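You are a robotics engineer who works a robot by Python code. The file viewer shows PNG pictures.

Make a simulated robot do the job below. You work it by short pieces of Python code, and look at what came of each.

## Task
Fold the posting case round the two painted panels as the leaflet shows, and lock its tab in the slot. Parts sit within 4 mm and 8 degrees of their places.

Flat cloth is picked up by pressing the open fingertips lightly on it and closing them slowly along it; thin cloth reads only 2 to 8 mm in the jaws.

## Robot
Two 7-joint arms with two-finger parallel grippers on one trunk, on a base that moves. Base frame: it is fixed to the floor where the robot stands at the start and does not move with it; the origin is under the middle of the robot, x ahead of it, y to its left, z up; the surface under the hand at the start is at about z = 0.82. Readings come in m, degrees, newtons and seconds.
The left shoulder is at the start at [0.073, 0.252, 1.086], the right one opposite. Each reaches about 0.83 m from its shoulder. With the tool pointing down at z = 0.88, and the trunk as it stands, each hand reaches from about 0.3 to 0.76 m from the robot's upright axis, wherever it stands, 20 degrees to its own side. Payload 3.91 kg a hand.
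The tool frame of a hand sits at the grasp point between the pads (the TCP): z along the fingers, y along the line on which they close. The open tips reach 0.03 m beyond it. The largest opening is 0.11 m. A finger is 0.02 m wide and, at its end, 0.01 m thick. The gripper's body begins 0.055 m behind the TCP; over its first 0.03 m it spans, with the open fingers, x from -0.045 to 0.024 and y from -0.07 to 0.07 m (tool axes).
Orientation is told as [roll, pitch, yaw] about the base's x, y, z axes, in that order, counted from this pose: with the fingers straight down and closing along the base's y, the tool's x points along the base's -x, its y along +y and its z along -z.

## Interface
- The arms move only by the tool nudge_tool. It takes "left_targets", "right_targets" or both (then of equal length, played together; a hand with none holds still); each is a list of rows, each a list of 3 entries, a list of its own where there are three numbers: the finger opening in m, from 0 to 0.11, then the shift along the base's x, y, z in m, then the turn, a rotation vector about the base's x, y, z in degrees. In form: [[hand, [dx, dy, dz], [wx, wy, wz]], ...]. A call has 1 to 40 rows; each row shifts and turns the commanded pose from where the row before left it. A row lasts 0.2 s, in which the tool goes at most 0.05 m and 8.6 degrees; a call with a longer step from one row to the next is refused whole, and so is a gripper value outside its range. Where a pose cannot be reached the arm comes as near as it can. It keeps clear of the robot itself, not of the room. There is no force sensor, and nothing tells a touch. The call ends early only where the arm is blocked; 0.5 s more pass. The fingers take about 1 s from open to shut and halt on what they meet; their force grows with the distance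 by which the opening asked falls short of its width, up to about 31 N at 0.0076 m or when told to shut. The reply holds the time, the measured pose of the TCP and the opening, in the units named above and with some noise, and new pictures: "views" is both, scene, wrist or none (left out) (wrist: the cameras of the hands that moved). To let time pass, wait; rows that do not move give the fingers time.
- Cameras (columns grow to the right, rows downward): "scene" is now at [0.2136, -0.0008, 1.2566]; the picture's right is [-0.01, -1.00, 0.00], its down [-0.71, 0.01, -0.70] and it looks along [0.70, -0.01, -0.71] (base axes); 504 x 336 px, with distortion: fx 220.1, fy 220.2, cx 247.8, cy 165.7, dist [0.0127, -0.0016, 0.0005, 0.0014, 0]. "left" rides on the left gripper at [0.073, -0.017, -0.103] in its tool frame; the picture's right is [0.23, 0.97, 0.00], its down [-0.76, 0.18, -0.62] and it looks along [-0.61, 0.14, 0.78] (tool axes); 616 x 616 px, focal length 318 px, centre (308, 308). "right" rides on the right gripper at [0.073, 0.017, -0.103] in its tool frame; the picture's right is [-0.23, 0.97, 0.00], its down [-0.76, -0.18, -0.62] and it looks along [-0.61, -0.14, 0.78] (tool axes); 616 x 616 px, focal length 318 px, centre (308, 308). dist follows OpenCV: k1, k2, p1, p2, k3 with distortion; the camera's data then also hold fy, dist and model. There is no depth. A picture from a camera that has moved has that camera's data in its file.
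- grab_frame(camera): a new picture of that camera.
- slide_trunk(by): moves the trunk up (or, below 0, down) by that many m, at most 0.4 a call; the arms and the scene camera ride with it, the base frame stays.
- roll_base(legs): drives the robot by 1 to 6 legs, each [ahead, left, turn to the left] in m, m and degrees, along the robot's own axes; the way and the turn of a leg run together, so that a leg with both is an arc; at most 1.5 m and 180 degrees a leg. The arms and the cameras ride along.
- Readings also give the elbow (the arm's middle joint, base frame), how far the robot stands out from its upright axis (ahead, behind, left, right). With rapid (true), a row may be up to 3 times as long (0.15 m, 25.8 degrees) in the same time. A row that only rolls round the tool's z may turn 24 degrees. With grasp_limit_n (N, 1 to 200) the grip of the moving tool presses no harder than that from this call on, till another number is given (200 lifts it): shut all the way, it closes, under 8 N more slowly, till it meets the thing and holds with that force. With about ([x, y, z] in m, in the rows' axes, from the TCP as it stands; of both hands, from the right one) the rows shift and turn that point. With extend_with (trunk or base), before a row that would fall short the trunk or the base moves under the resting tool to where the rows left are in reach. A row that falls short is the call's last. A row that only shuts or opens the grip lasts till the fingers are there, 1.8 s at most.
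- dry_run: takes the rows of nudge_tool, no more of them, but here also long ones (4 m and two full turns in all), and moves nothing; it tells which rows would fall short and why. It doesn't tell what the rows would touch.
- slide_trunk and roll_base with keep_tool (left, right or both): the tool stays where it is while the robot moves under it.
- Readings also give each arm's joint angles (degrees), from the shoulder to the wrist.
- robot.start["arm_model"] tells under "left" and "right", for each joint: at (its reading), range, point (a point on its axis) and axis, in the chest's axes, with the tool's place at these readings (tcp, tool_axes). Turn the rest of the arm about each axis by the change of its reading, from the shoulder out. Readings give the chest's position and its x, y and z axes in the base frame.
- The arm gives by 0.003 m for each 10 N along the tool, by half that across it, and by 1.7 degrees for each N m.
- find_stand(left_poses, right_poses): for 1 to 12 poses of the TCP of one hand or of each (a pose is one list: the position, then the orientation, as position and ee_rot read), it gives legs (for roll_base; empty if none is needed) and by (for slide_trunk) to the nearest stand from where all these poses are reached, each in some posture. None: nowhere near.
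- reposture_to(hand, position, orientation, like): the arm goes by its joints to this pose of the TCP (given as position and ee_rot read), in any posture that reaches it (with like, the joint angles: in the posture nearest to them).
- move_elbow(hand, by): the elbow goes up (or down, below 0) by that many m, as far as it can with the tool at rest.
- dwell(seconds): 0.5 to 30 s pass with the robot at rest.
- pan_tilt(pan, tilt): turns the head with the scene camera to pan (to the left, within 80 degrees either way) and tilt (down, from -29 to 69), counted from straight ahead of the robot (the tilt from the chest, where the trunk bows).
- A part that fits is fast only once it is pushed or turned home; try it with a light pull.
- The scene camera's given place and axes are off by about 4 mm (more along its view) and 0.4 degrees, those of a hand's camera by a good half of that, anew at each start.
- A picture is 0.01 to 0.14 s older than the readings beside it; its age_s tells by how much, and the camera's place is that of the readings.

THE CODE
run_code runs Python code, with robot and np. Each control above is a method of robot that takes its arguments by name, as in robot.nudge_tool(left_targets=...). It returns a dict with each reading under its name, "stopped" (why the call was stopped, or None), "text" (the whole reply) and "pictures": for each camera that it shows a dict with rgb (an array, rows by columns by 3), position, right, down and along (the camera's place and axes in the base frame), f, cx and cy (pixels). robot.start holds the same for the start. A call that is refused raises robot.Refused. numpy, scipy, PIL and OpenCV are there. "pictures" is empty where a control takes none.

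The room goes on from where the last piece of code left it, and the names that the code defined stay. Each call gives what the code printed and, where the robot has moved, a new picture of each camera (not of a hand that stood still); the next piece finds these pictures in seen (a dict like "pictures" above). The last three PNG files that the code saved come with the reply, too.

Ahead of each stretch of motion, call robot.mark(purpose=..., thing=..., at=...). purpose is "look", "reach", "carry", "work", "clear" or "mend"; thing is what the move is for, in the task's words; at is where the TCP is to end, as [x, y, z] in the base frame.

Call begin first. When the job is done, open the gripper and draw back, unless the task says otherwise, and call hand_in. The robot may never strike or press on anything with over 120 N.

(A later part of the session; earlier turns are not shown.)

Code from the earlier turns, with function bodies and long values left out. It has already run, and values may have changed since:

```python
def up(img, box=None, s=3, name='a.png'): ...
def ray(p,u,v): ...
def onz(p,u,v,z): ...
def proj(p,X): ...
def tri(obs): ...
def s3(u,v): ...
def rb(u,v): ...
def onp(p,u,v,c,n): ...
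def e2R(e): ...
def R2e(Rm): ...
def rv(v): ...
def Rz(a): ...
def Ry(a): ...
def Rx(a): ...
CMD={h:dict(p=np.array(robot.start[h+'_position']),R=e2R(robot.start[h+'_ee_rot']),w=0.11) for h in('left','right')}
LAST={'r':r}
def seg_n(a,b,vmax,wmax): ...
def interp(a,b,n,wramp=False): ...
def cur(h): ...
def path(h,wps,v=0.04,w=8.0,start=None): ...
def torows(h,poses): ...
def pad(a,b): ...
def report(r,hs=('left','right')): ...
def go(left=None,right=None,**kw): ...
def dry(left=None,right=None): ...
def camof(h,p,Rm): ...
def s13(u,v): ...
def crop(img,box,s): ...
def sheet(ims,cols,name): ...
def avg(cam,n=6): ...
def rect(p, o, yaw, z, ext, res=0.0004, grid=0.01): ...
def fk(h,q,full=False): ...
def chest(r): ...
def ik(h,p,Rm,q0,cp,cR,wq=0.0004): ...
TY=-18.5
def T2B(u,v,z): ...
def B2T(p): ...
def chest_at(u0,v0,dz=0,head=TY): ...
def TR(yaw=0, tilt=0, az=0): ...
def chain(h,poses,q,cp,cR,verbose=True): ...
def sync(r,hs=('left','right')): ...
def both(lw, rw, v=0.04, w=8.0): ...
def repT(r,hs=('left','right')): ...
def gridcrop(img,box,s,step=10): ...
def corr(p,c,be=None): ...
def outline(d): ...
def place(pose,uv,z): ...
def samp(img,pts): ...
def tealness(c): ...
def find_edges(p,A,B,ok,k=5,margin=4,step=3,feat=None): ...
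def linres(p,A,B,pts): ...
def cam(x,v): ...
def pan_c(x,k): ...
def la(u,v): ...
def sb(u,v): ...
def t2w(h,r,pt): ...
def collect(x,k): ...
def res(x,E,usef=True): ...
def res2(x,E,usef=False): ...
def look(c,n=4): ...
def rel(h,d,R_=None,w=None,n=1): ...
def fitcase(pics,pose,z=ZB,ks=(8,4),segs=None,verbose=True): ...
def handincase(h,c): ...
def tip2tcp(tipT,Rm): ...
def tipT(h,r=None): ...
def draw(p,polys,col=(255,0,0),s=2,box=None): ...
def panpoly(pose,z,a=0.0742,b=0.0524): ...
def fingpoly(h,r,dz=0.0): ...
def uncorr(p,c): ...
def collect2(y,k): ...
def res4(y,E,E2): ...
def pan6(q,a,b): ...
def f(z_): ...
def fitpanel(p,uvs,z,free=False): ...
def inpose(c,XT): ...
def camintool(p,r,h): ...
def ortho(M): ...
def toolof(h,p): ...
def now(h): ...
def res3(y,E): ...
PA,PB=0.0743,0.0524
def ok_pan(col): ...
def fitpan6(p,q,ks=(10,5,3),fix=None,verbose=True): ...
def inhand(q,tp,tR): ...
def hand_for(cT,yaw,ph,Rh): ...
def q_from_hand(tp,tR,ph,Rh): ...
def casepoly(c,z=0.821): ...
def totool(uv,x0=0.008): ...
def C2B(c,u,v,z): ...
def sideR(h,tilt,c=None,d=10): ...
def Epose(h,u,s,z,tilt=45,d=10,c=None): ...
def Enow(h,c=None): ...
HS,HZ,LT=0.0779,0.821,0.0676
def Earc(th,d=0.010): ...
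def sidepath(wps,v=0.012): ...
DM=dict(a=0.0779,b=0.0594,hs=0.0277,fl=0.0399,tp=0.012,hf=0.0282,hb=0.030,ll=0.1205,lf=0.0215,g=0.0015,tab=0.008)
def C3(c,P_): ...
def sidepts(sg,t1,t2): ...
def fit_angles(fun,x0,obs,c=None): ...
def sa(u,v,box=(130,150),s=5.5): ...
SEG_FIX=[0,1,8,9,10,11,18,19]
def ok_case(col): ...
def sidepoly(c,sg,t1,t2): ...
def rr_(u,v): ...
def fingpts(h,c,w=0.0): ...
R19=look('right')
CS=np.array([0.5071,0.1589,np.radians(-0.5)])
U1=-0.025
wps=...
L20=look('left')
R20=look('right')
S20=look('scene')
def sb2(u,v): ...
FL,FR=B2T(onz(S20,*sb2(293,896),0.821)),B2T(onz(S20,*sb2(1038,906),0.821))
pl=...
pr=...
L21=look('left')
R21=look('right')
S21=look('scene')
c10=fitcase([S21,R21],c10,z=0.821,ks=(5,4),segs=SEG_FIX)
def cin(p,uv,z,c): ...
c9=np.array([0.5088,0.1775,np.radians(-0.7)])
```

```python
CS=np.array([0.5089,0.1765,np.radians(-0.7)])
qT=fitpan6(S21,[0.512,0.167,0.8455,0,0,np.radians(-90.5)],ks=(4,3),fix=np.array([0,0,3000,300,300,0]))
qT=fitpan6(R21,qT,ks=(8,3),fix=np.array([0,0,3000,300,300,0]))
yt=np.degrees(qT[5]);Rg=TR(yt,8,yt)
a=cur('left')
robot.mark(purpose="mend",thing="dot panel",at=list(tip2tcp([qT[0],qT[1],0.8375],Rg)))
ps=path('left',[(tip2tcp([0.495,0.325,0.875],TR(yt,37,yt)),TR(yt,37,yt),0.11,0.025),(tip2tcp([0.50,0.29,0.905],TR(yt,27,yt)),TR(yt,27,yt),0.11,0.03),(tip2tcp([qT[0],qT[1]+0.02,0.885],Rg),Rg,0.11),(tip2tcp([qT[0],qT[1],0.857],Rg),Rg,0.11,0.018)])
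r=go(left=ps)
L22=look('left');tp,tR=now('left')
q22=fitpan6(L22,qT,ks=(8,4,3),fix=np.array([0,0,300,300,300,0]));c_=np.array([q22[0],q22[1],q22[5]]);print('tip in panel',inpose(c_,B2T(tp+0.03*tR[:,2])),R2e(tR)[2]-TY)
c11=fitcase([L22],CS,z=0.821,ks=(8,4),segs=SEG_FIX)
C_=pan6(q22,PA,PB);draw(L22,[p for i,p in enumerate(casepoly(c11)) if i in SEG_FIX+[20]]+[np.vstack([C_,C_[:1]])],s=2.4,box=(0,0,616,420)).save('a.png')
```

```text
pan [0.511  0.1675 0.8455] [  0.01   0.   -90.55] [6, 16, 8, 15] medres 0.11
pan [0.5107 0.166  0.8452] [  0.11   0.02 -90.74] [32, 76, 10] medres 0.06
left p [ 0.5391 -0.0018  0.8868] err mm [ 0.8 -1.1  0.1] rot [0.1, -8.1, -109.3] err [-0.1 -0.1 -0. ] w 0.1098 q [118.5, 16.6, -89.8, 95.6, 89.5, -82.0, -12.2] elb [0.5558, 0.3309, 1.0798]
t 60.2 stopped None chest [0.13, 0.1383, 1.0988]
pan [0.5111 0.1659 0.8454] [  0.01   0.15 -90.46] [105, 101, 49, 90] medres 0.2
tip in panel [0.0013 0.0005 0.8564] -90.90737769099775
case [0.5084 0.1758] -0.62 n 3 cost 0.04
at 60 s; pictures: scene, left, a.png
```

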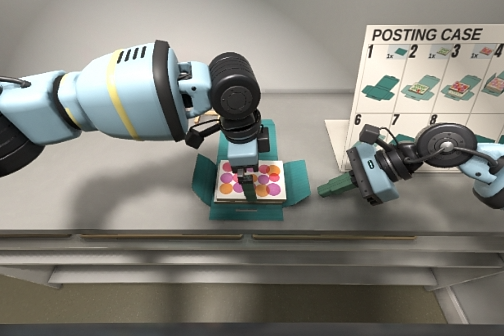

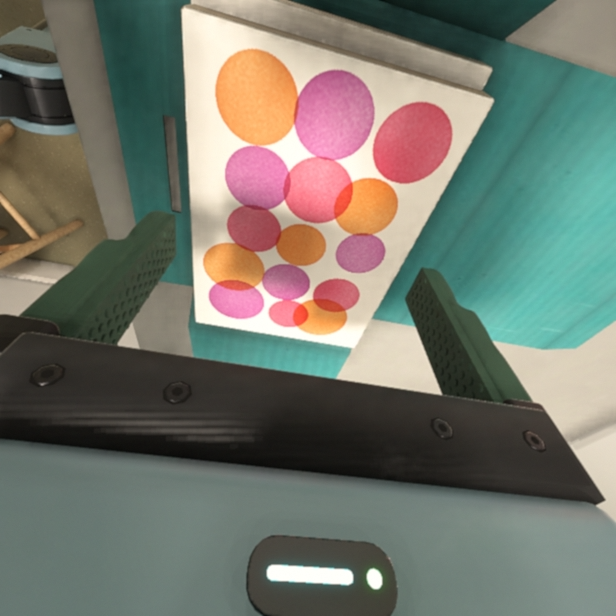

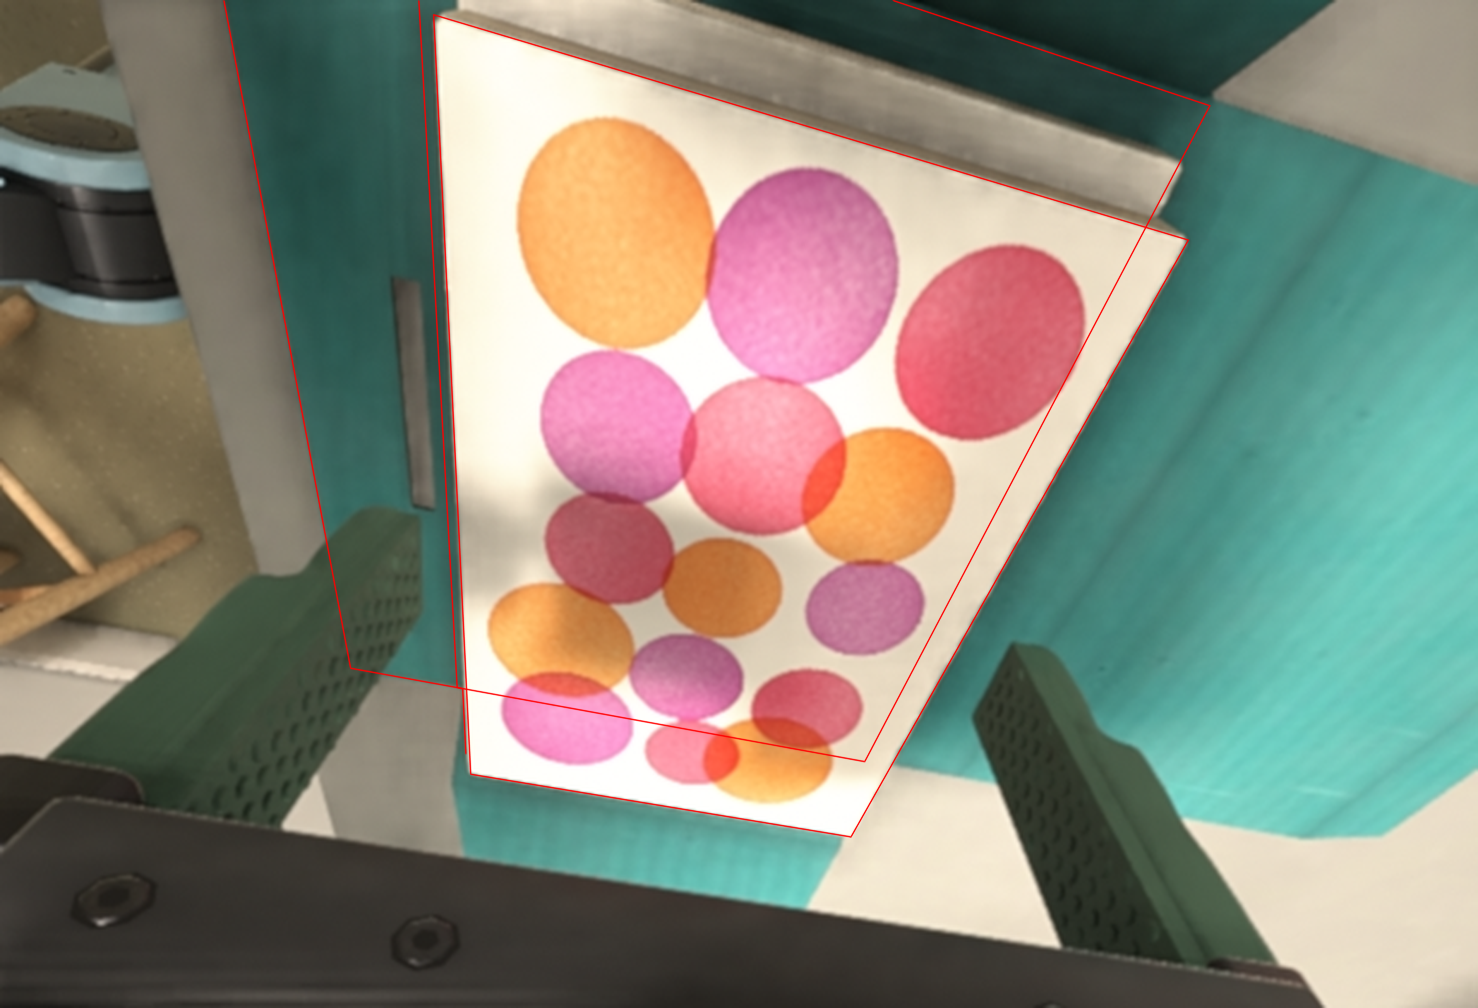

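```python
r=go(left=rel('left',[-0.0004,0.001,-0.019],n=3))
r=go(left=rel('left',[0,0,0],w=0.09),grasp_limit_n=15)
a=cur('left');d=Rz(TY)@np.array([-0.0030,0.0103,0])
r=go(left=[(a[0]+[0,0,0.003]+0.1*d,a[1],a[2]),(a[0]+[0,0,0.003]+0.9*d,a[1],a[2]),(a[0]+d+[0,0,0.001],a[1],a[2]),(a[0]+d-[0,0,0.0004],a[1],a[2])])
L23=look('left');R23=look('right')
q23=fitpan6(L23,np.r_[q22[:2]+[-0.003,0.0103],q22[2:]],ks=(8,4,3),fix=np.array([0,0,300,300,300,0]))
c12=fitcase([L23],c11,z=0.821,ks=(8,4),segs=SEG_FIX);print(inpose(c12,q23[:3]))
q=fitpan6(R23,q23,ks=(8,4,3),fix=np.array([0,0,3000,300,300,0]));c_=fitcase([R23],c11,z=0.821,ks=(8,4),segs=SEG_FIX);print(inpose(c_,q[:3]))
```

```text
left p [ 0.5394 -0.0003  0.8664] err mm [ 1.1 -0.7 -1.3] rot [0.1, -8.1, -109.4] err [-0.1 -0.1 -0.1] w 0.1098 q [116.6, 16.9, -90.8, 95.7, 87.6, -80.5, -12.3] elb [0.5564, 0.3325, 1.0664]
t 61.2 stopped None chest [0.1301, 0.1385, 1.0988]
left p [ 0.5384 -0.0003  0.8682] err mm [ 0.1 -0.7  0.5] rot [0.1, -8.1, -109.4] err [-0.1 -0.1 -0.1] w 0.1046 q [116.6, 16.9, -90.8, 95.8, 87.6, -80.6, -12.3] elb [0.5562, 0.3338, 1.067]
t 62.0 stopped None chest [0.13, 0.1385, 1.0988]
left p [0.5395 0.0114 0.868 ] err mm [0.8 0.3 0.7] rot [0.2, -8.1, -109.4] err [-0.2 -0.2 -0.1] w 0.1046 q [117.4, 18.8, -91.6, 97.9, 88.1, -79.9, -12.0] elb [0.5593, 0.3449, 1.0683]
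t 63.0 stopped None chest [0.13, 0.1384, 1.0986]
pan [0.507  0.1754 0.8455] [ -0.09   0.02 -90.53] [118, 97, 52, 94] medres 0.2
case [0.5081 0.1743] -0.65 n 3 cost 0.04
[-0.0011  0.0011  0.8455]
pan [0.5065 0.1767 0.8455] [ -0.01   0.01 -90.59] [25, 75] medres 0.06
case [0.5084 0.1747] -1.94 n 4 cost 1.11
[-0.0019  0.0019  0.8455]
at 63 s; pictures: scene, left
```

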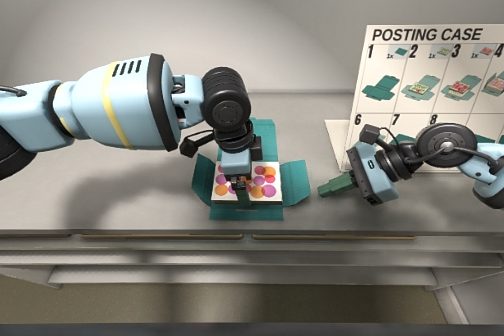

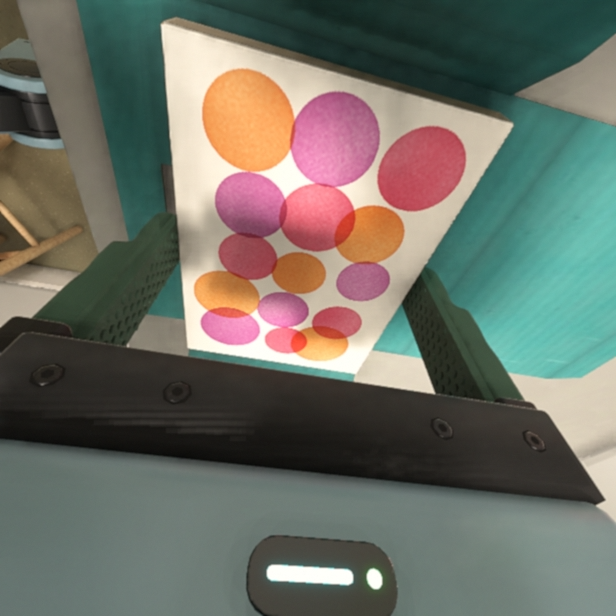

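```python
CS=np.array([0.5086,0.1762,np.radians(-0.6)])
robot.mark(purpose="reach",thing="side walls of the posting case",at=list(Epose('left',U1,0.115,0.846,45,0)[0]))
a=cur('left')
ps=rel('left',[0,0,0],w=0.11)+path('left',[(a[0]+[0,0,0.012],None,0.11),(a[0]+[0,0,0.035],None,0.11)])
r=go(left=ps,grasp_limit_n=200)
pl=path('left',[(tip2tcp([0.495,0.265,0.905],TR(-90.6,25,-90.6)),TR(-90.6,25,-90.6),0.0),Epose('left',U1,0.135,0.90,38,0)+(0.03,),Epose('left',U1,0.135,0.865,45,0)+(0.02,),Epose('left',U1,0.118,0.846,45,0)+(0.015,)])
pr=path('right',[Epose('right',U1,0.138,0.847,45,0)+(0.003,)])
r=go(pl,pr)
L24=look('left');R24=look('right');S24=look('scene')
c13=fitcase([S24],CS,z=0.821,ks=(4,3),segs=SEG_FIX);print([cin(S24,uv,0.821,c13) for uv in[(208.5,219),(283.3,220)]])
fitcase([R24],c13,z=0.821,ks=(4,3),segs=SEG_FIX)
q=fitpan6(S24,q23,ks=(4,3),fix=np.array([0,0,3000,300,300,0]));print(inpose(c13,q[:3]))
for h in('left','right'): print(h,Enow(h,c13))
draw(S24,[p for i,p in enumerate(casepoly(c13)) if i in SEG_FIX]+sidepoly(c13,-1,37,-1)+sidepoly(c13,1,60,0),s=10,box=(170,112,320,230)).save('a.png')
```

```text
left p [0.5385 0.0113 0.9023] err mm [-0.2  0.2 -0. ] rot [0.1, -8.1, -109.4] err [-0.1 -0.1 -0.1] w 0.1099 q [119.9, 19.0, -89.0, 98.4, 91.0, -83.0, -11.8] elb [0.5592, 0.3459, 1.0869]
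t 64.3 stopped None chest [0.1301, 0.1385, 1.0986]
left p [0.5627 0.1509 0.8608] err mm [ 0.2 -1.2  0.7] rot [0.5, -45.1, -109.7] err [-0.2 -0.3 -0.2] w 0.0001 q [96.8, 57.5, -77.1, 113.2, 106.8, -53.5, -47.6] elb [0.4873, 0.5635, 1.0119]
right p [ 0.4587 -0.1445  0.8612] err mm [-1.  -2.   0.1] rot [-0.2, 45.0, -109.2] err [0.  0.1 0. ] w 0.0 q [95.0, 60.1, -75.1, 114.7, -73.2, 53.7, -47.1] elb [0.1479, -0.4225, 1.0131]
t 66.9 stopped None chest [0.1295, 0.1386, 1.0995]
case [0.509  0.1774] -0.25 n 6 cost 0.08
[array([-86.1,  78. ]), array([-87.3, -77.8])]
case [0.5094 0.1762] -0.91 n 3 cost 0.02
pan [0.5068 0.1764 0.8455] [ -0.08   0.02 -91.29] [16, 8, 15] medres 0.07
[-0.0022 -0.001   0.8455]
left (array([-0.0235,  0.1163,  0.8457]), array([-0.0241,  0.1158,  0.8467]))
right (array([-0.027 , -0.1388,  0.845 ]), array([-0.0273, -0.1407,  0.8471]))
at 67 s; pictures: scene, right, left, a.png
```

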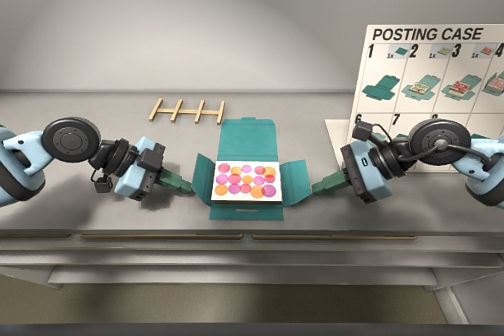

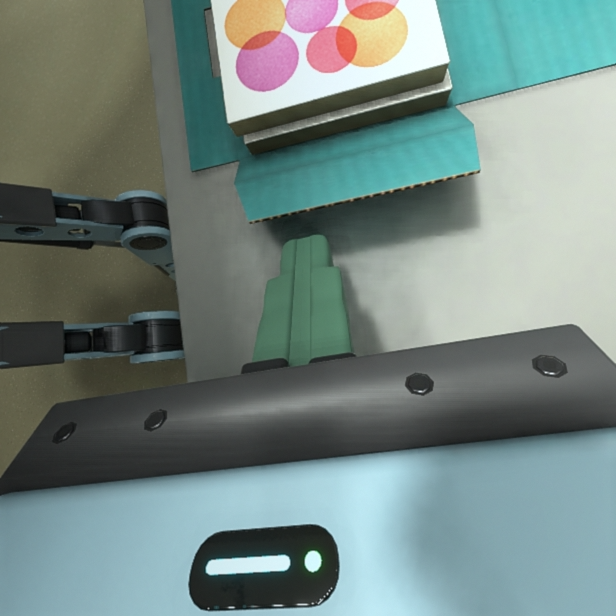

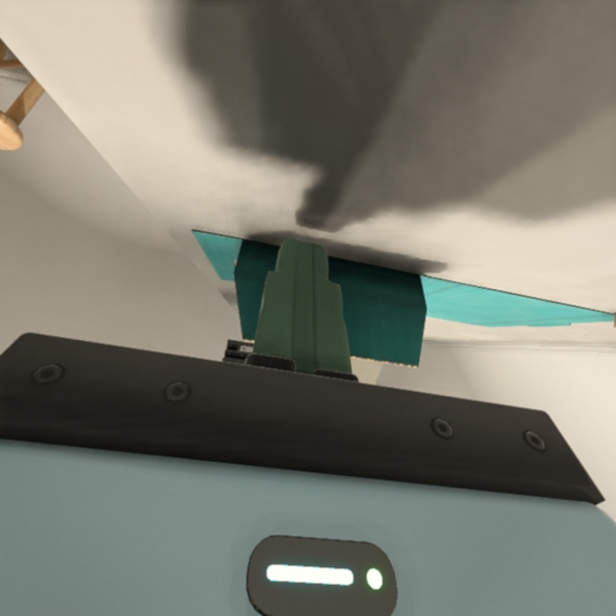

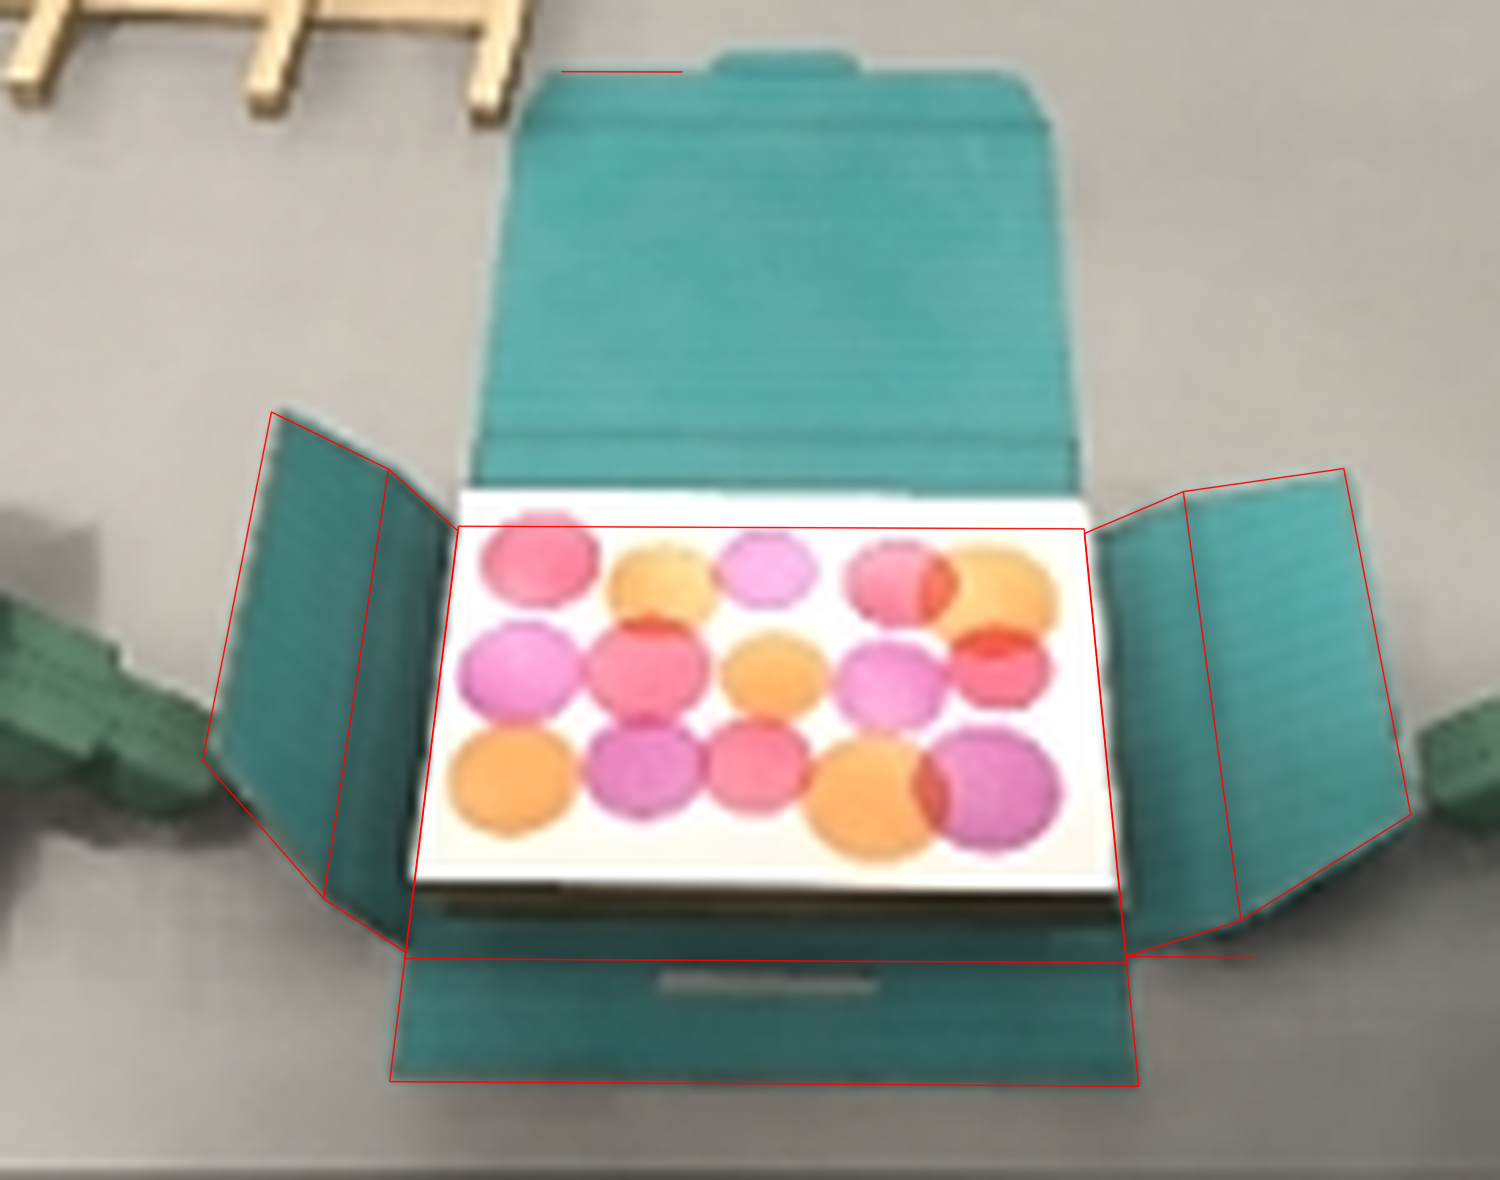

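```python
SEG_FIX=[0,1,7,8,9,10,16,17]
c13=fitcase([S24],CS,z=0.821,ks=(4,3),segs=SEG_FIX);fitcase([R24],c13,z=0.821,ks=(4,3),segs=SEG_FIX)
c13=fitcase([S24,R24],c13,z=0.821,ks=(4,3),segs=SEG_FIX);print(inpose(c13,q[:3]))
CS=c13.copy()
BIAS={'left':Rz(TY)@np.array([0.0005,-0.0005,0]),'right':Rz(TY)@np.array([0.0,-0.0012,0])}
robot.mark(purpose="work",thing="side walls of the posting case",at=list(Epose('left',U1,0.076,0.8435,45,0)[0]))
pr=[Epose('right',U1,s_,z_,45,0) for s_,z_ in[(0.131,0.850),(0.1255,0.854),(0.121,0.859),(0.116,0.864),(0.108,0.865),(0.100,0.860),(0.093,0.854),(0.087,0.848),(0.0825,0.845),(0.080,0.844)]]
pl=[Epose('left',U1,s_,z_,45,0) for s_,z_ in[(0.115,0.845),(0.111,0.844),(0.107,0.844),(0.103,0.843),(0.099,0.843),(0.095,0.8425),(0.091,0.8425),(0.087,0.8435),(0.083,0.844),(0.080,0.844)]]
r=go(pl,pr)
L25=look('left');R25=look('right');S25=look('scene')
c14=fitcase([S25,R25],CS,z=0.821,ks=(5,3),segs=SEG_FIX)
for h in('left','right'): print(h,Enow(h,c14))
draw(S25,[p for i,p in enumerate(casepoly(c14)) if i in SEG_FIX]+sidepoly(c14,-1,87,0)+sidepoly(c14,1,87,0),s=10,box=(170,112,320,230)).save('a.png')
```

```text
case [0.5089 0.1769] -0.62 n 8 cost 0.06
case [0.5093 0.1764] -0.72 n 4 cost 0.06
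case [0.5093 0.1765] -0.71 n 12 cost 0.22
[-0.0024 -0.0001  0.8455]
left p [0.5518 0.1168 0.8584] err mm [ 1.1 -0.1  0.3] rot [0.5, -45.1, -109.7] err [-0.2 -0.3 -0.1] w 0.0001 q [98.7, 52.5, -79.8, 113.3, 102.6, -51.1, -41.4] elb [0.5027, 0.5379, 1.0088]
right p [ 0.4792 -0.0895  0.8608] err mm [-0.9 -2.4  2.7] rot [0.0, 45.2, -109.0] err [ 0.2 -0.1  0.2] w 0.0 q [96.2, 51.8, -76.7, 114.8, -80.9, 51.7, -36.9] elb [0.1879, -0.4032, 0.9958]
t 69.1 stopped None chest [0.1292, 0.1385, 1.0994]
case [0.5086 0.1835] -1.73 n 13 cost 0.58
left (array([-0.0259,  0.0729,  0.8448]), array([-0.0249,  0.0734,  0.8443]))
right (array([-0.0234, -0.0868,  0.8442]), array([-0.0228, -0.0887,  0.8468]))
at 69 s; pictures: scene, right, left, a.png
```

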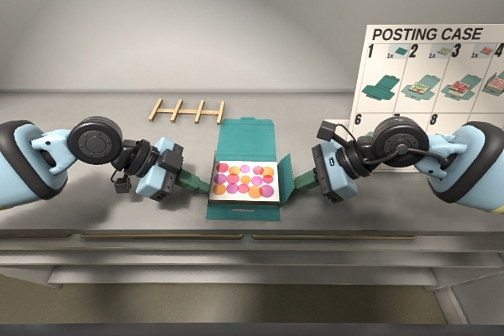

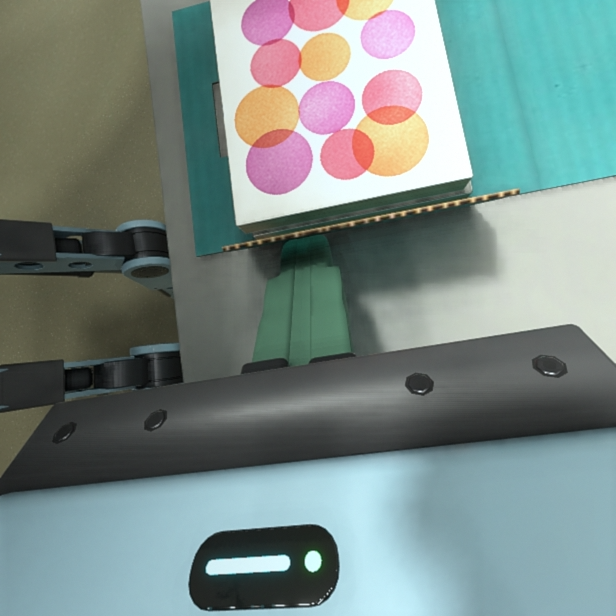

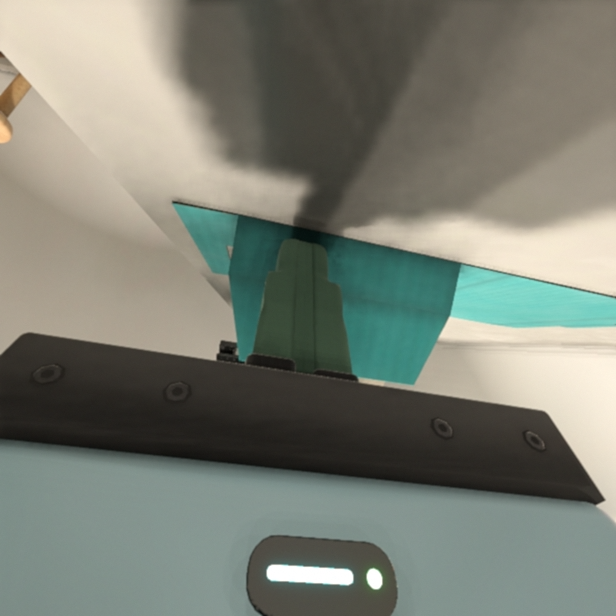

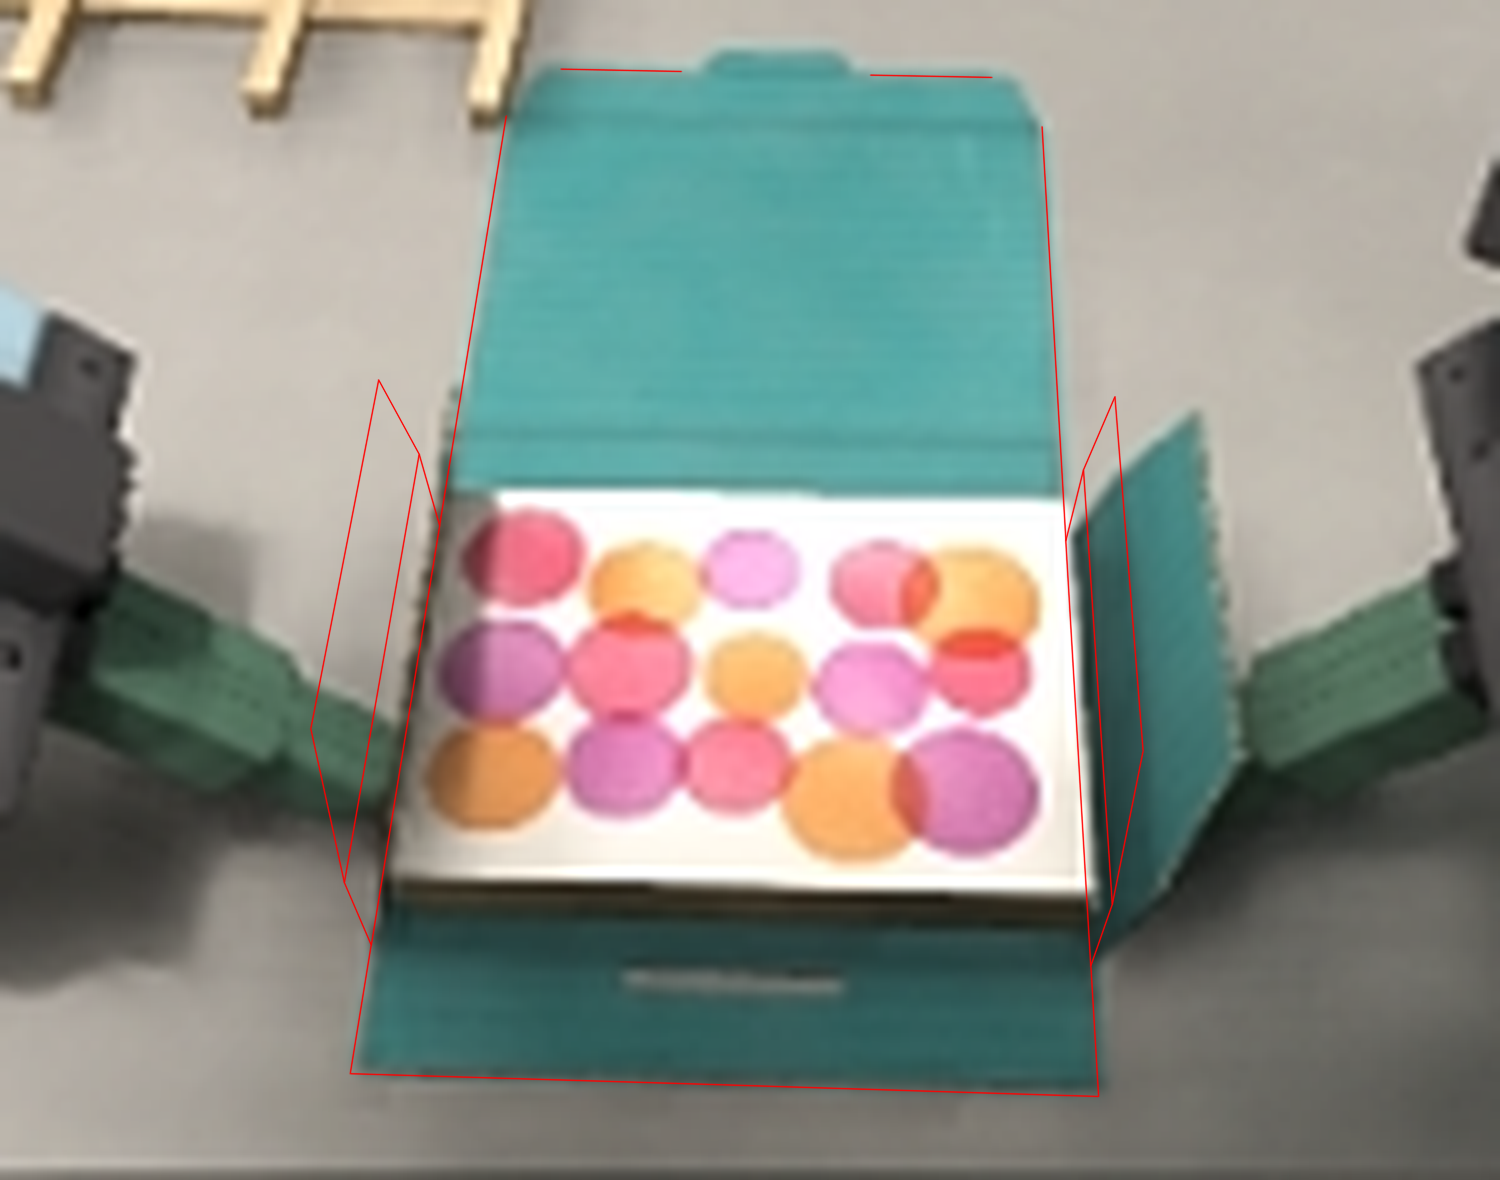

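```python
q=fitpan6(S25,[c14[0]-.002,c14[1]-.003,0.8455,0,0,np.radians(-91.5)],ks=(4,3),fix=np.array([0,0,3000,300,300,0]));print(inpose(c14,q[:3]))
q=fitpan6(R25,q,ks=(6,3),fix=np.array([0,0,3000,300,300,0]));print(inpose(c14,q[:3]))
robot.mark(purpose="carry",thing="posting case",at=list(CMD['left']['p']+Rz(TY)@np.array([-0.053,0,0])))
pl=rel('left',[-0.0535,0.001,0],n=6);pr=rel('right',[-0.049,0,0],n=6)
r=go(pl,pr)
L26=look('left');R26=look('right');S26=look('scene')
c15=fitcase([S26],[0.4575,0.182,0],z=0.821,ks=(6,4,3),segs=SEG_FIX);c15=fitcase([S26,R26],c15,z=0.821,ks=(5,3),segs=SEG_FIX)
for h in('left','right'): print(h,Enow(h,c15))
q=fitpan6(S26,[c15[0]-.002,c15[1]-.003,0.8455,0,0,c15[2]-np.pi/2],ks=(4,3),fix=np.array([0,0,3000,300,300,0]));print(inpose(c15,q[:3]))
draw(S26,[p for i,p in enumerate(casepoly(c15)) if i in SEG_FIX]+sidepoly(c15,-1,72,0)+sidepoly(c15,1,98,0),s=9,box=(170,125,320,255)).save('a.png')
```

```text
pan [0.5068 0.1822 0.8455] [  0.     0.01 -91.56] [6, 16, 8, 15] medres 0.12
[-0.0018 -0.0013  0.8455]
pan [0.5069 0.1826 0.845 ] [  0.09  -0.04 -91.72] [72, 76, 57] medres 0.07
[-0.0017 -0.0009  0.845 ]
left p [0.4998 0.1341 0.8592] err mm [-0.5 -0.7  1.1] rot [0.5, -45.1, -109.6] err [-0.2 -0.3 -0. ] w 0.0001 q [96.8, 57.7, -80.6, 124.9, 96.3, -48.1, -33.7] elb [0.4859, 0.5659, 1.0124]
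right p [ 0.4328 -0.0725  0.8579] err mm [-0.8 -0.9 -0.2] rot [0.0, 45.1, -109.2] err [ 0.1 -0.   0. ] w 0.0 q [95.6, 56.2, -79.2, 125.1, -86.7, 48.4, -29.4] elb [0.1692, -0.4107, 1.0034]
t 70.7 stopped None chest [0.1293, 0.1386, 1.0996]
case [0.4616 0.1895] 2.83 n 6 cost 0.08
case [0.4623 0.1882] 2.92 n 12 cost 0.68
left (array([-0.0256,  0.0712,  0.8443]), array([-0.0276,  0.0708,  0.8451]))
right (array([-0.0328, -0.0897,  0.8432]), array([-0.0331, -0.0897,  0.8438]))
pan [0.4603 0.1842 0.8455] [  0.     0.   -86.55] [6, 17, 9, 16] medres 0.14
[-0.0021 -0.0039  0.8455]
at 71 s; pictures: scene, right, left, a.png
```

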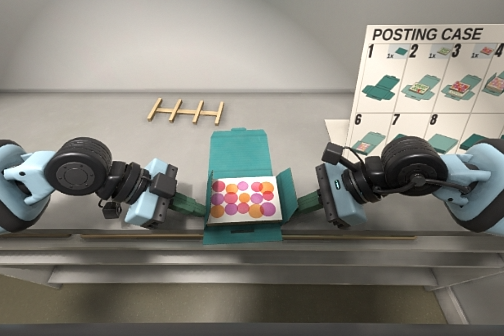

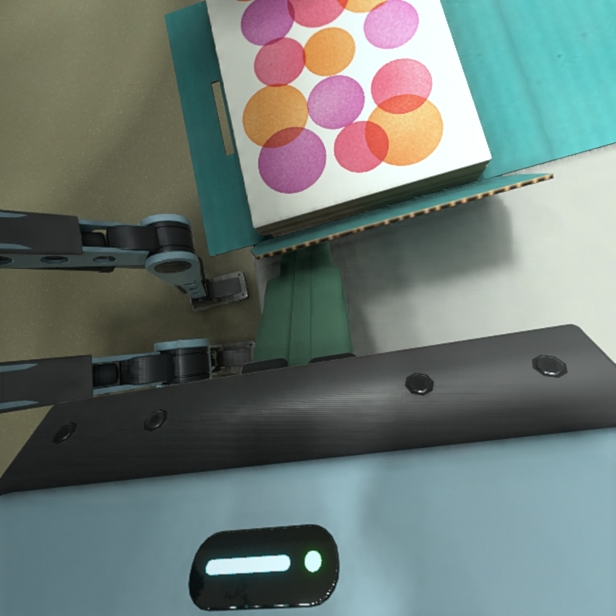

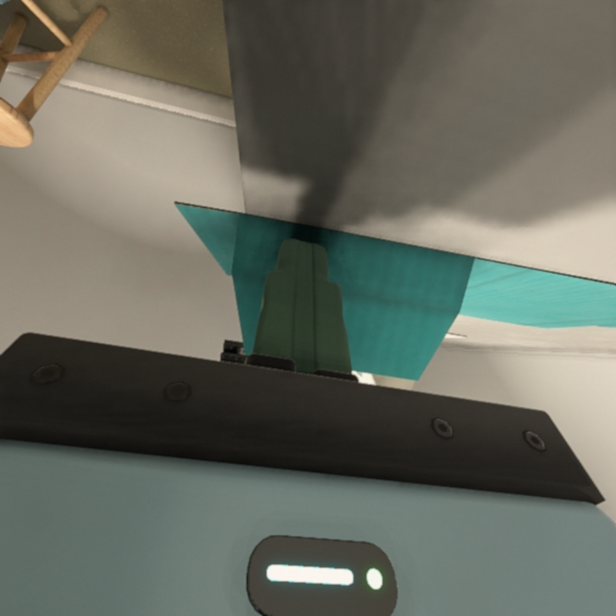

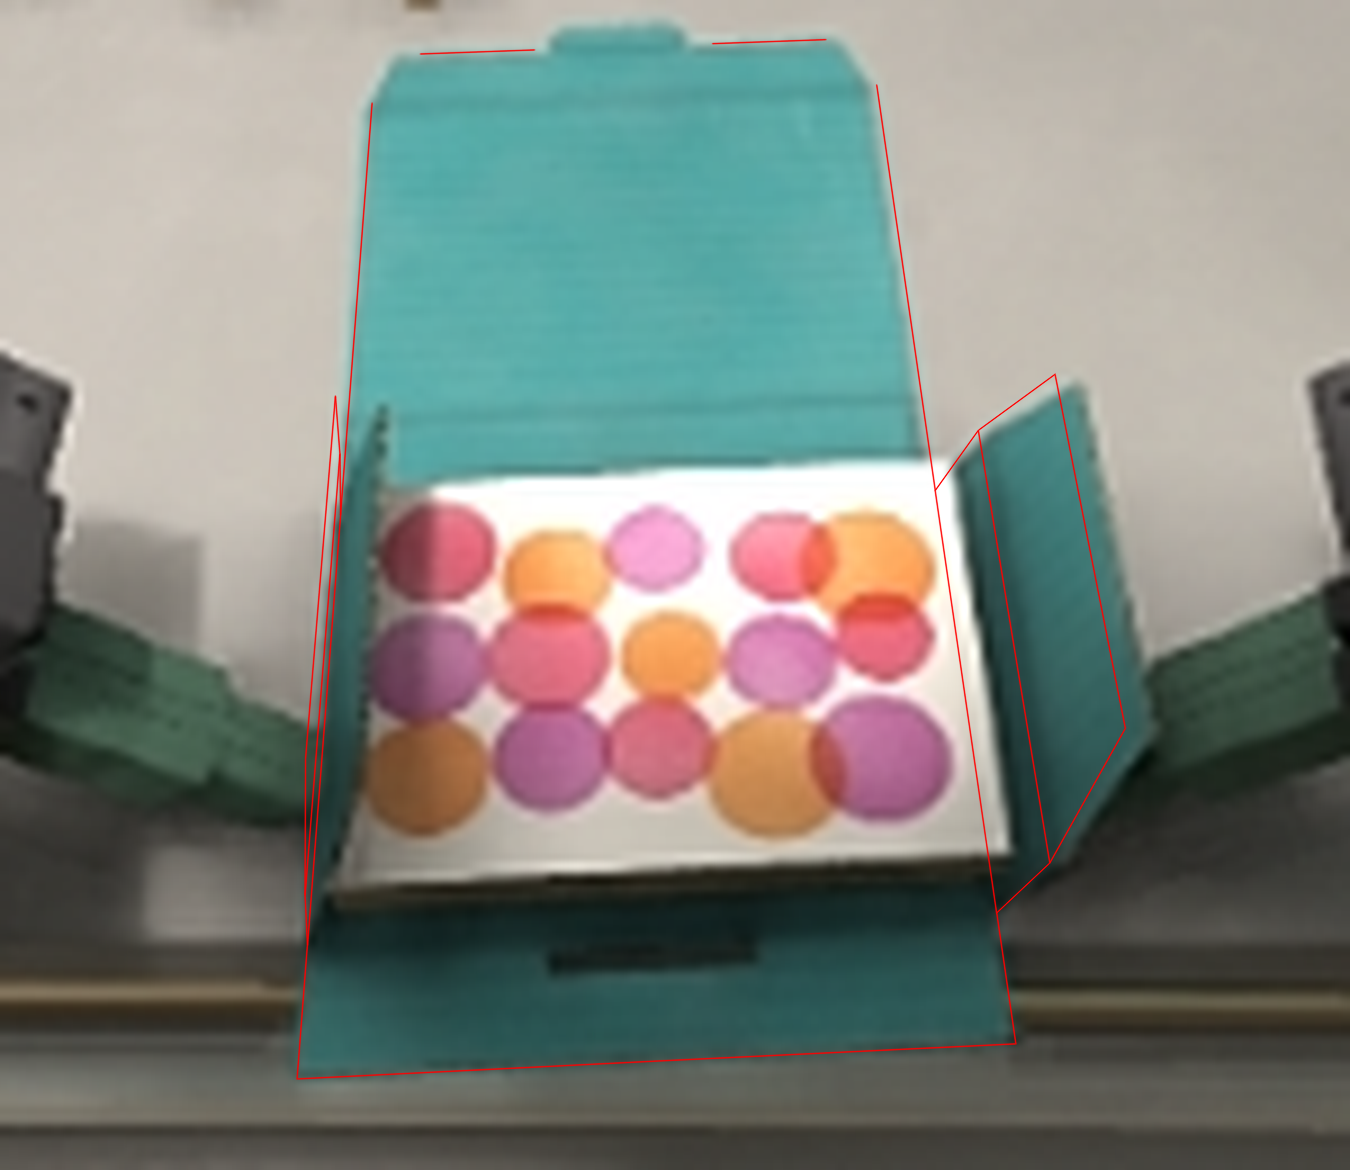

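```python
print('held');fit_angles(lambda a,b:sidepts(1,a,b),[105,0],[(S26,3,(212.2,169.5)),(L26,3,(417,380)),(L26,4,(461,311))],c15)
fit_angles(lambda a,b:sidepts(-1,a,b),[66,0],[(R26,2,(255,257)),(R26,3,(552,176)),(R26,4,(497,177))],c15)
robot.mark(purpose="clear",thing="side walls of the posting case",at=list(CMD['left']['p']+Rz(TY)@np.array([0,0.065,0])))
r=go(rel('left',[0,0.065,0],n=6),rel('right',[0,-0.058,0],n=6))
L27=look('left');R27=look('right');S27=look('scene')
c16=fitcase([S27],c15,z=0.821,ks=(6,4,3),segs=SEG_FIX);fitcase([R27],c16,z=0.821,ks=(5,3),segs=SEG_FIX)
q=fitpan6(S27,[c16[0]-.002,c16[1]-.004,0.8455,0,0,c16[2]-np.pi/2],ks=(4,3),fix=np.array([0,0,3000,300,300,0]));print(inpose(c16,q[:3]))
draw(S27,[p for i,p in enumerate(casepoly(c16)) if i in SEG_FIX]+sidepoly(c16,-1,37,0)+sidepoly(c16,1,60,0),s=9,box=(170,125,320,255)).save('a.png')
```

```text
held
[96.1 17.7] [-0.6 -0.3 -1.6  0.8  0.5  3.1]
[64.3  1.6] [ 0.9  0.5  3.  -0.8 21.8 -1.3]
left p [0.5205 0.1957 0.8591] err mm [-0.4 -0.7  1. ] rot [0.5, -45.1, -109.7] err [-0.2 -0.3 -0.1] w 0.0001 q [93.6, 67.6, -77.0, 123.9, 106.5, -50.7, -48.0] elb [0.4502, 0.61, 1.0241]
right p [ 0.4151 -0.1288  0.86  ] err mm [-0.1 -2.2  1.9] rot [0.0, 45.1, -109.2] err [ 0.1 -0.   0. ] w 0.0 q [92.8, 65.4, -76.1, 124.5, -77.1, 49.9, -42.5] elb [0.117, -0.4307, 1.0174]
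t 72.4 stopped None chest [0.1295, 0.1385, 1.0995]
case [0.4614 0.1905] 2.54 n 7 cost 0.12
case [0.4628 0.1877] 3.03 n 4 cost 0.05
pan [0.4605 0.1833 0.8455] [  0.01  -0.   -86.82] [5, 17, 10, 16] medres 0.09
[-0.0013 -0.0071  0.8455]
at 72 s; pictures: scene, right, left, a.png
```

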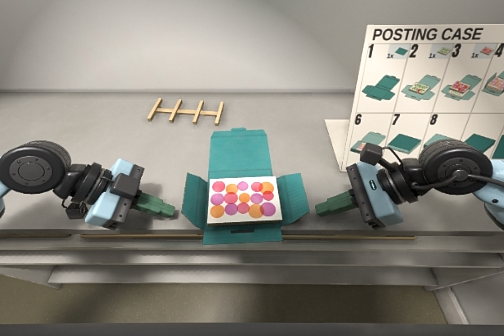

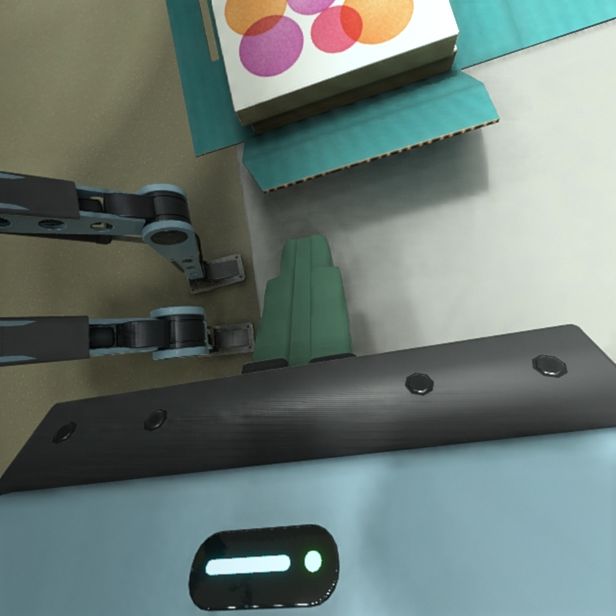

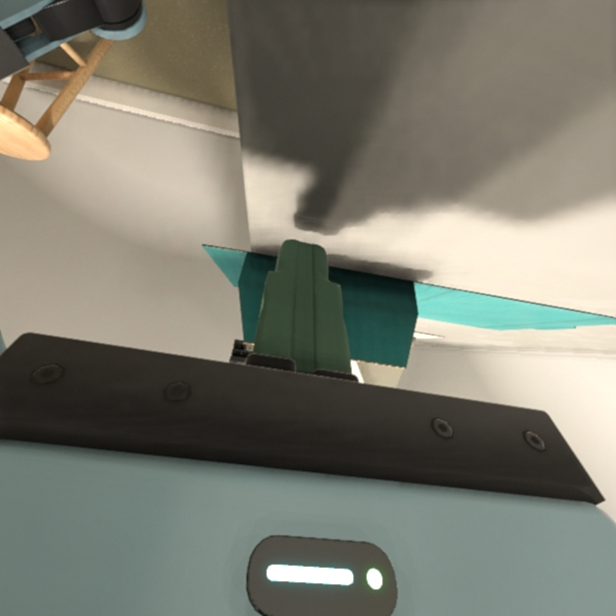

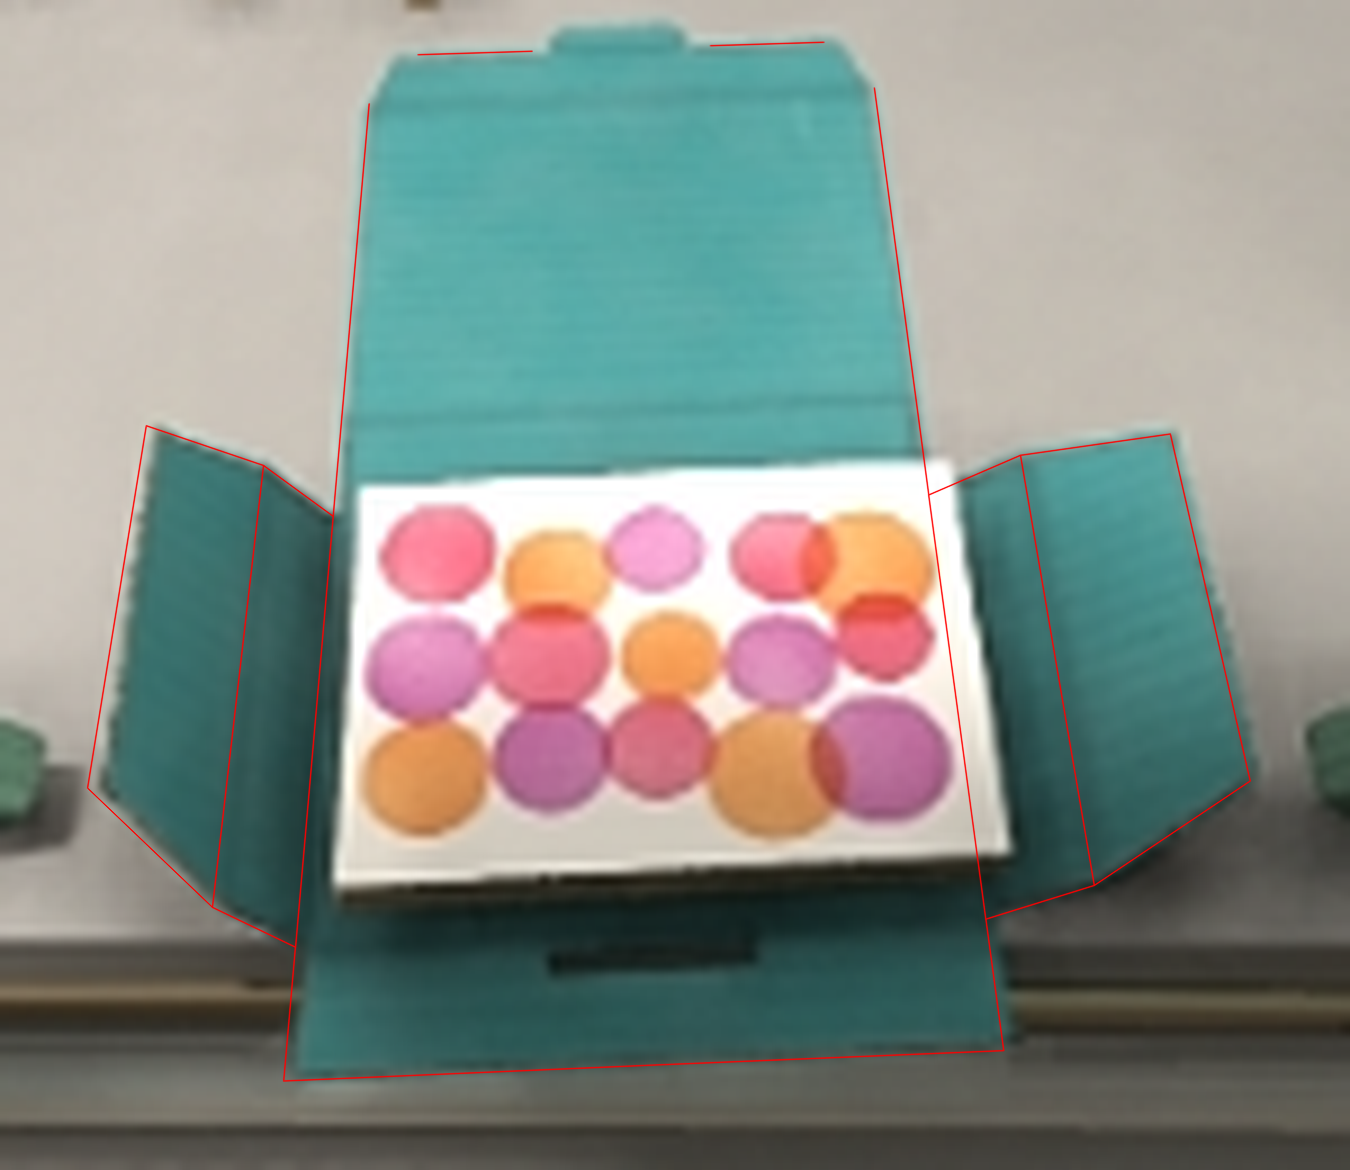

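```python
CS=np.array([0.4622,0.1878,np.radians(3.2)])
def CR(c): return Rz(TY+np.degrees(c[2]))      # case axes -> base
def lidchain(a,b,c_=0,t=0):
    P_=[np.array([DM['b'],HZ])];ang=0
    for L_,d in((DM['hb'],a),(DM['ll'],b),(DM['lf'],c_),(DM['tab'],t)):
        ang+=d;P_.append(P_[-1]+L_*np.array([np.cos(np.radians(ang)),np.sin(np.radians(ang))]))
    return np.array(P_)
DM['tab']=0.010
def Apose(a,b,c_,s=0.052,skew=10,flip=1,r_=0.016,w=0.0,c=None):
    c=CS if c is None else c
    P_=lidchain(a,b,c_);g=np.radians(a+b+c_);e=np.array([np.cos(g),0,np.sin(g)])
    z=-np.cos(np.radians(skew))*np.array([0,1.,0])-np.sin(np.radians(skew))*e
    xx=flip*(-e);xx=xx-z*(xx@z);xx/=np.linalg.norm(xx);Rm=CR(c)@np.stack([xx,np.cross(z,xx),z],1)
    tip=np.array([P_[2][0],s,P_[2][1]])+r_*e
    return (C3(c,tip)[0]-0.03*Rm[:,2],Rm,w)
cp,cR=chest(LAST['r']);qL=LAST['r']['left_joint angles'];qR=LAST['r']['right_joint angles']
for flip in(1,-1):
    print('flip',flip)
    chain('left',[('now',)+cur('left')[:2],('ready',)+Apose(27,23,3,0.13,flip=flip)[:2],('pinch',)+Apose(27,23,3,flip=flip)[:2],('up',)+Apose(42,48,0,flip=flip)[:2],('mid',)+Apose(65,48,45,flip=flip)[:2],('over',)+Apose(90,45,100,flip=flip)[:2]],qL,cp,cR)
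yc=np.degrees(CS[2])
def tipP(c,u,s,z,Rm): return C3(c,[u,s,z])[0]-0.03*Rm[:,2]
R1=TR(yc,12,yc);R2=TR(yc,55,yc);R3=TR(yc,45,yc)
chain('right',[('now',)+cur('right')[:2],('over',tipP(CS,0.1,-0.05,0.93,TR(-40,15,45)),TR(-40,15,45)),('tab',tipP(CS,0.243,0,0.823,R1),R1),('lift',tipP(CS,0.18,0,0.955,R2),R2),('bend',tipP(CS,0.09,0,0.99,TR(yc)),TR(yc)),('hold',tipP(CS,-0.035,0,0.855,R3),R3),('fw',tipP(CS,-0.075,-0.045,0.83,R3),R3)],qR,cp,cR)
```

```text
flip 1
  left now [ 94  67 -77 123 107 -51 -48] err 0.0 0.0 elbow [0.24 0.72 1.02]
  left ready [ 94  41 -63  66 151 -73 -50] err 0.0 0.0 elbow [0.34 0.62 0.98]
  left pinch [ 95  35 -65  69 148 -64 -48] err 0.0 0.0 elbow [0.36 0.59 0.98]
  left up [ 88  50 -59 104 137 -44 -66] err 0.0 0.0 elbow [0.3  0.66 0.98]
  left mid [  64   55  -44  126  120  -27 -123] err 0.0 0.0 elbow [0.23 0.69 0.93]
  left over [  79   62  -81  124   16   27 -103] err 0.0 0.0 elbow [0.23 0.71 0.97]
flip -1
  left now [ 94  67 -77 123 107 -51 -48] err 0.0 0.0 elbow [0.24 0.72 1.02]
  left ready [  69   17   -1   92   90  -92 -171] err 52.5 26.5 elbow [0.31 0.52 0.86]
  left pinch [  72   22  -21   95   90  -73 -171] err 42.5 24.7 elbow [0.32 0.54 0.87]
  left up [ 140   47 -130  104   27   38 -122] err 0.0 0.0 elbow [0.33 0.65 1.15]
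  left mid [  98   64  -86  126   -6   15 -171] err 0.0 0.0 elbow [0.26 0.71 1.03]
  left over [  79   62  -81  124 -163  -27 -104] err 0.0 0.0 elbow [0.23 0.71 0.97]
  right now [ 93  65 -76 124 -78  50 -42] err 0.0 0.0 elbow [ 0.25 -0.37  1.02]
  right over [123  23 -84  97 -94  83 -66] err 0.0 0.0 elbow [ 0.41 -0.18  1.11]
  right tab [ 116  -10  -93   34  -99   76 -138] err 0.0 0.0 elbow [0.42 0.01 1.06]
  right lift [ 128   11  -99  101 -140   81  -85] err 0.0 0.0 elbow [ 0.43 -0.12  1.13]
  right bend [ 129    5  -80   75  -85  102 -112] err 0.0 0.0 elbow [ 0.43 -0.08  1.14]
  right hold [ 119    5 -105  131 -139  105  -58] err 0.0 0.0 elbow [ 0.43 -0.08  1.07]
  right fw [ 116    9 -112  141 -145  110  -51] err 0.0 0.0 elbow [ 0.43 -0.1   1.05]
at 72 s; pictures: none, as the robot has not moved
```

```python
a=cur('right');Rm_=TR(-45,22,60)
pr=path('right',[(tipP(CS,-0.02,-0.15,0.875,TR(-80,40,88)),TR(-80,40,88),0.056,0.03),(tipP(CS,0.09,-0.09,0.905,Rm_),Rm_,0.056),(tipP(CS,0.235,-0.005,0.865,R1),R1,0.056),(tipP(CS,0.243,0,0.838,R1),R1,0.056,0.014)])
Rd=Apose(27,23,3,0.135,w=0.04)
a=cur('left');m=interp(a,Rd,3)[0]
pl=path('left',[(m[0]+Rz(TY)@np.array([-0.01,0.015,0.015]),m[1],0.0,0.025),Rd+(0.02,)])
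print(len(pl),len(pr));dry(*pad(pl,pr))
```

```text
11 18
every row is in reach
at 72 s; pictures: scene
```

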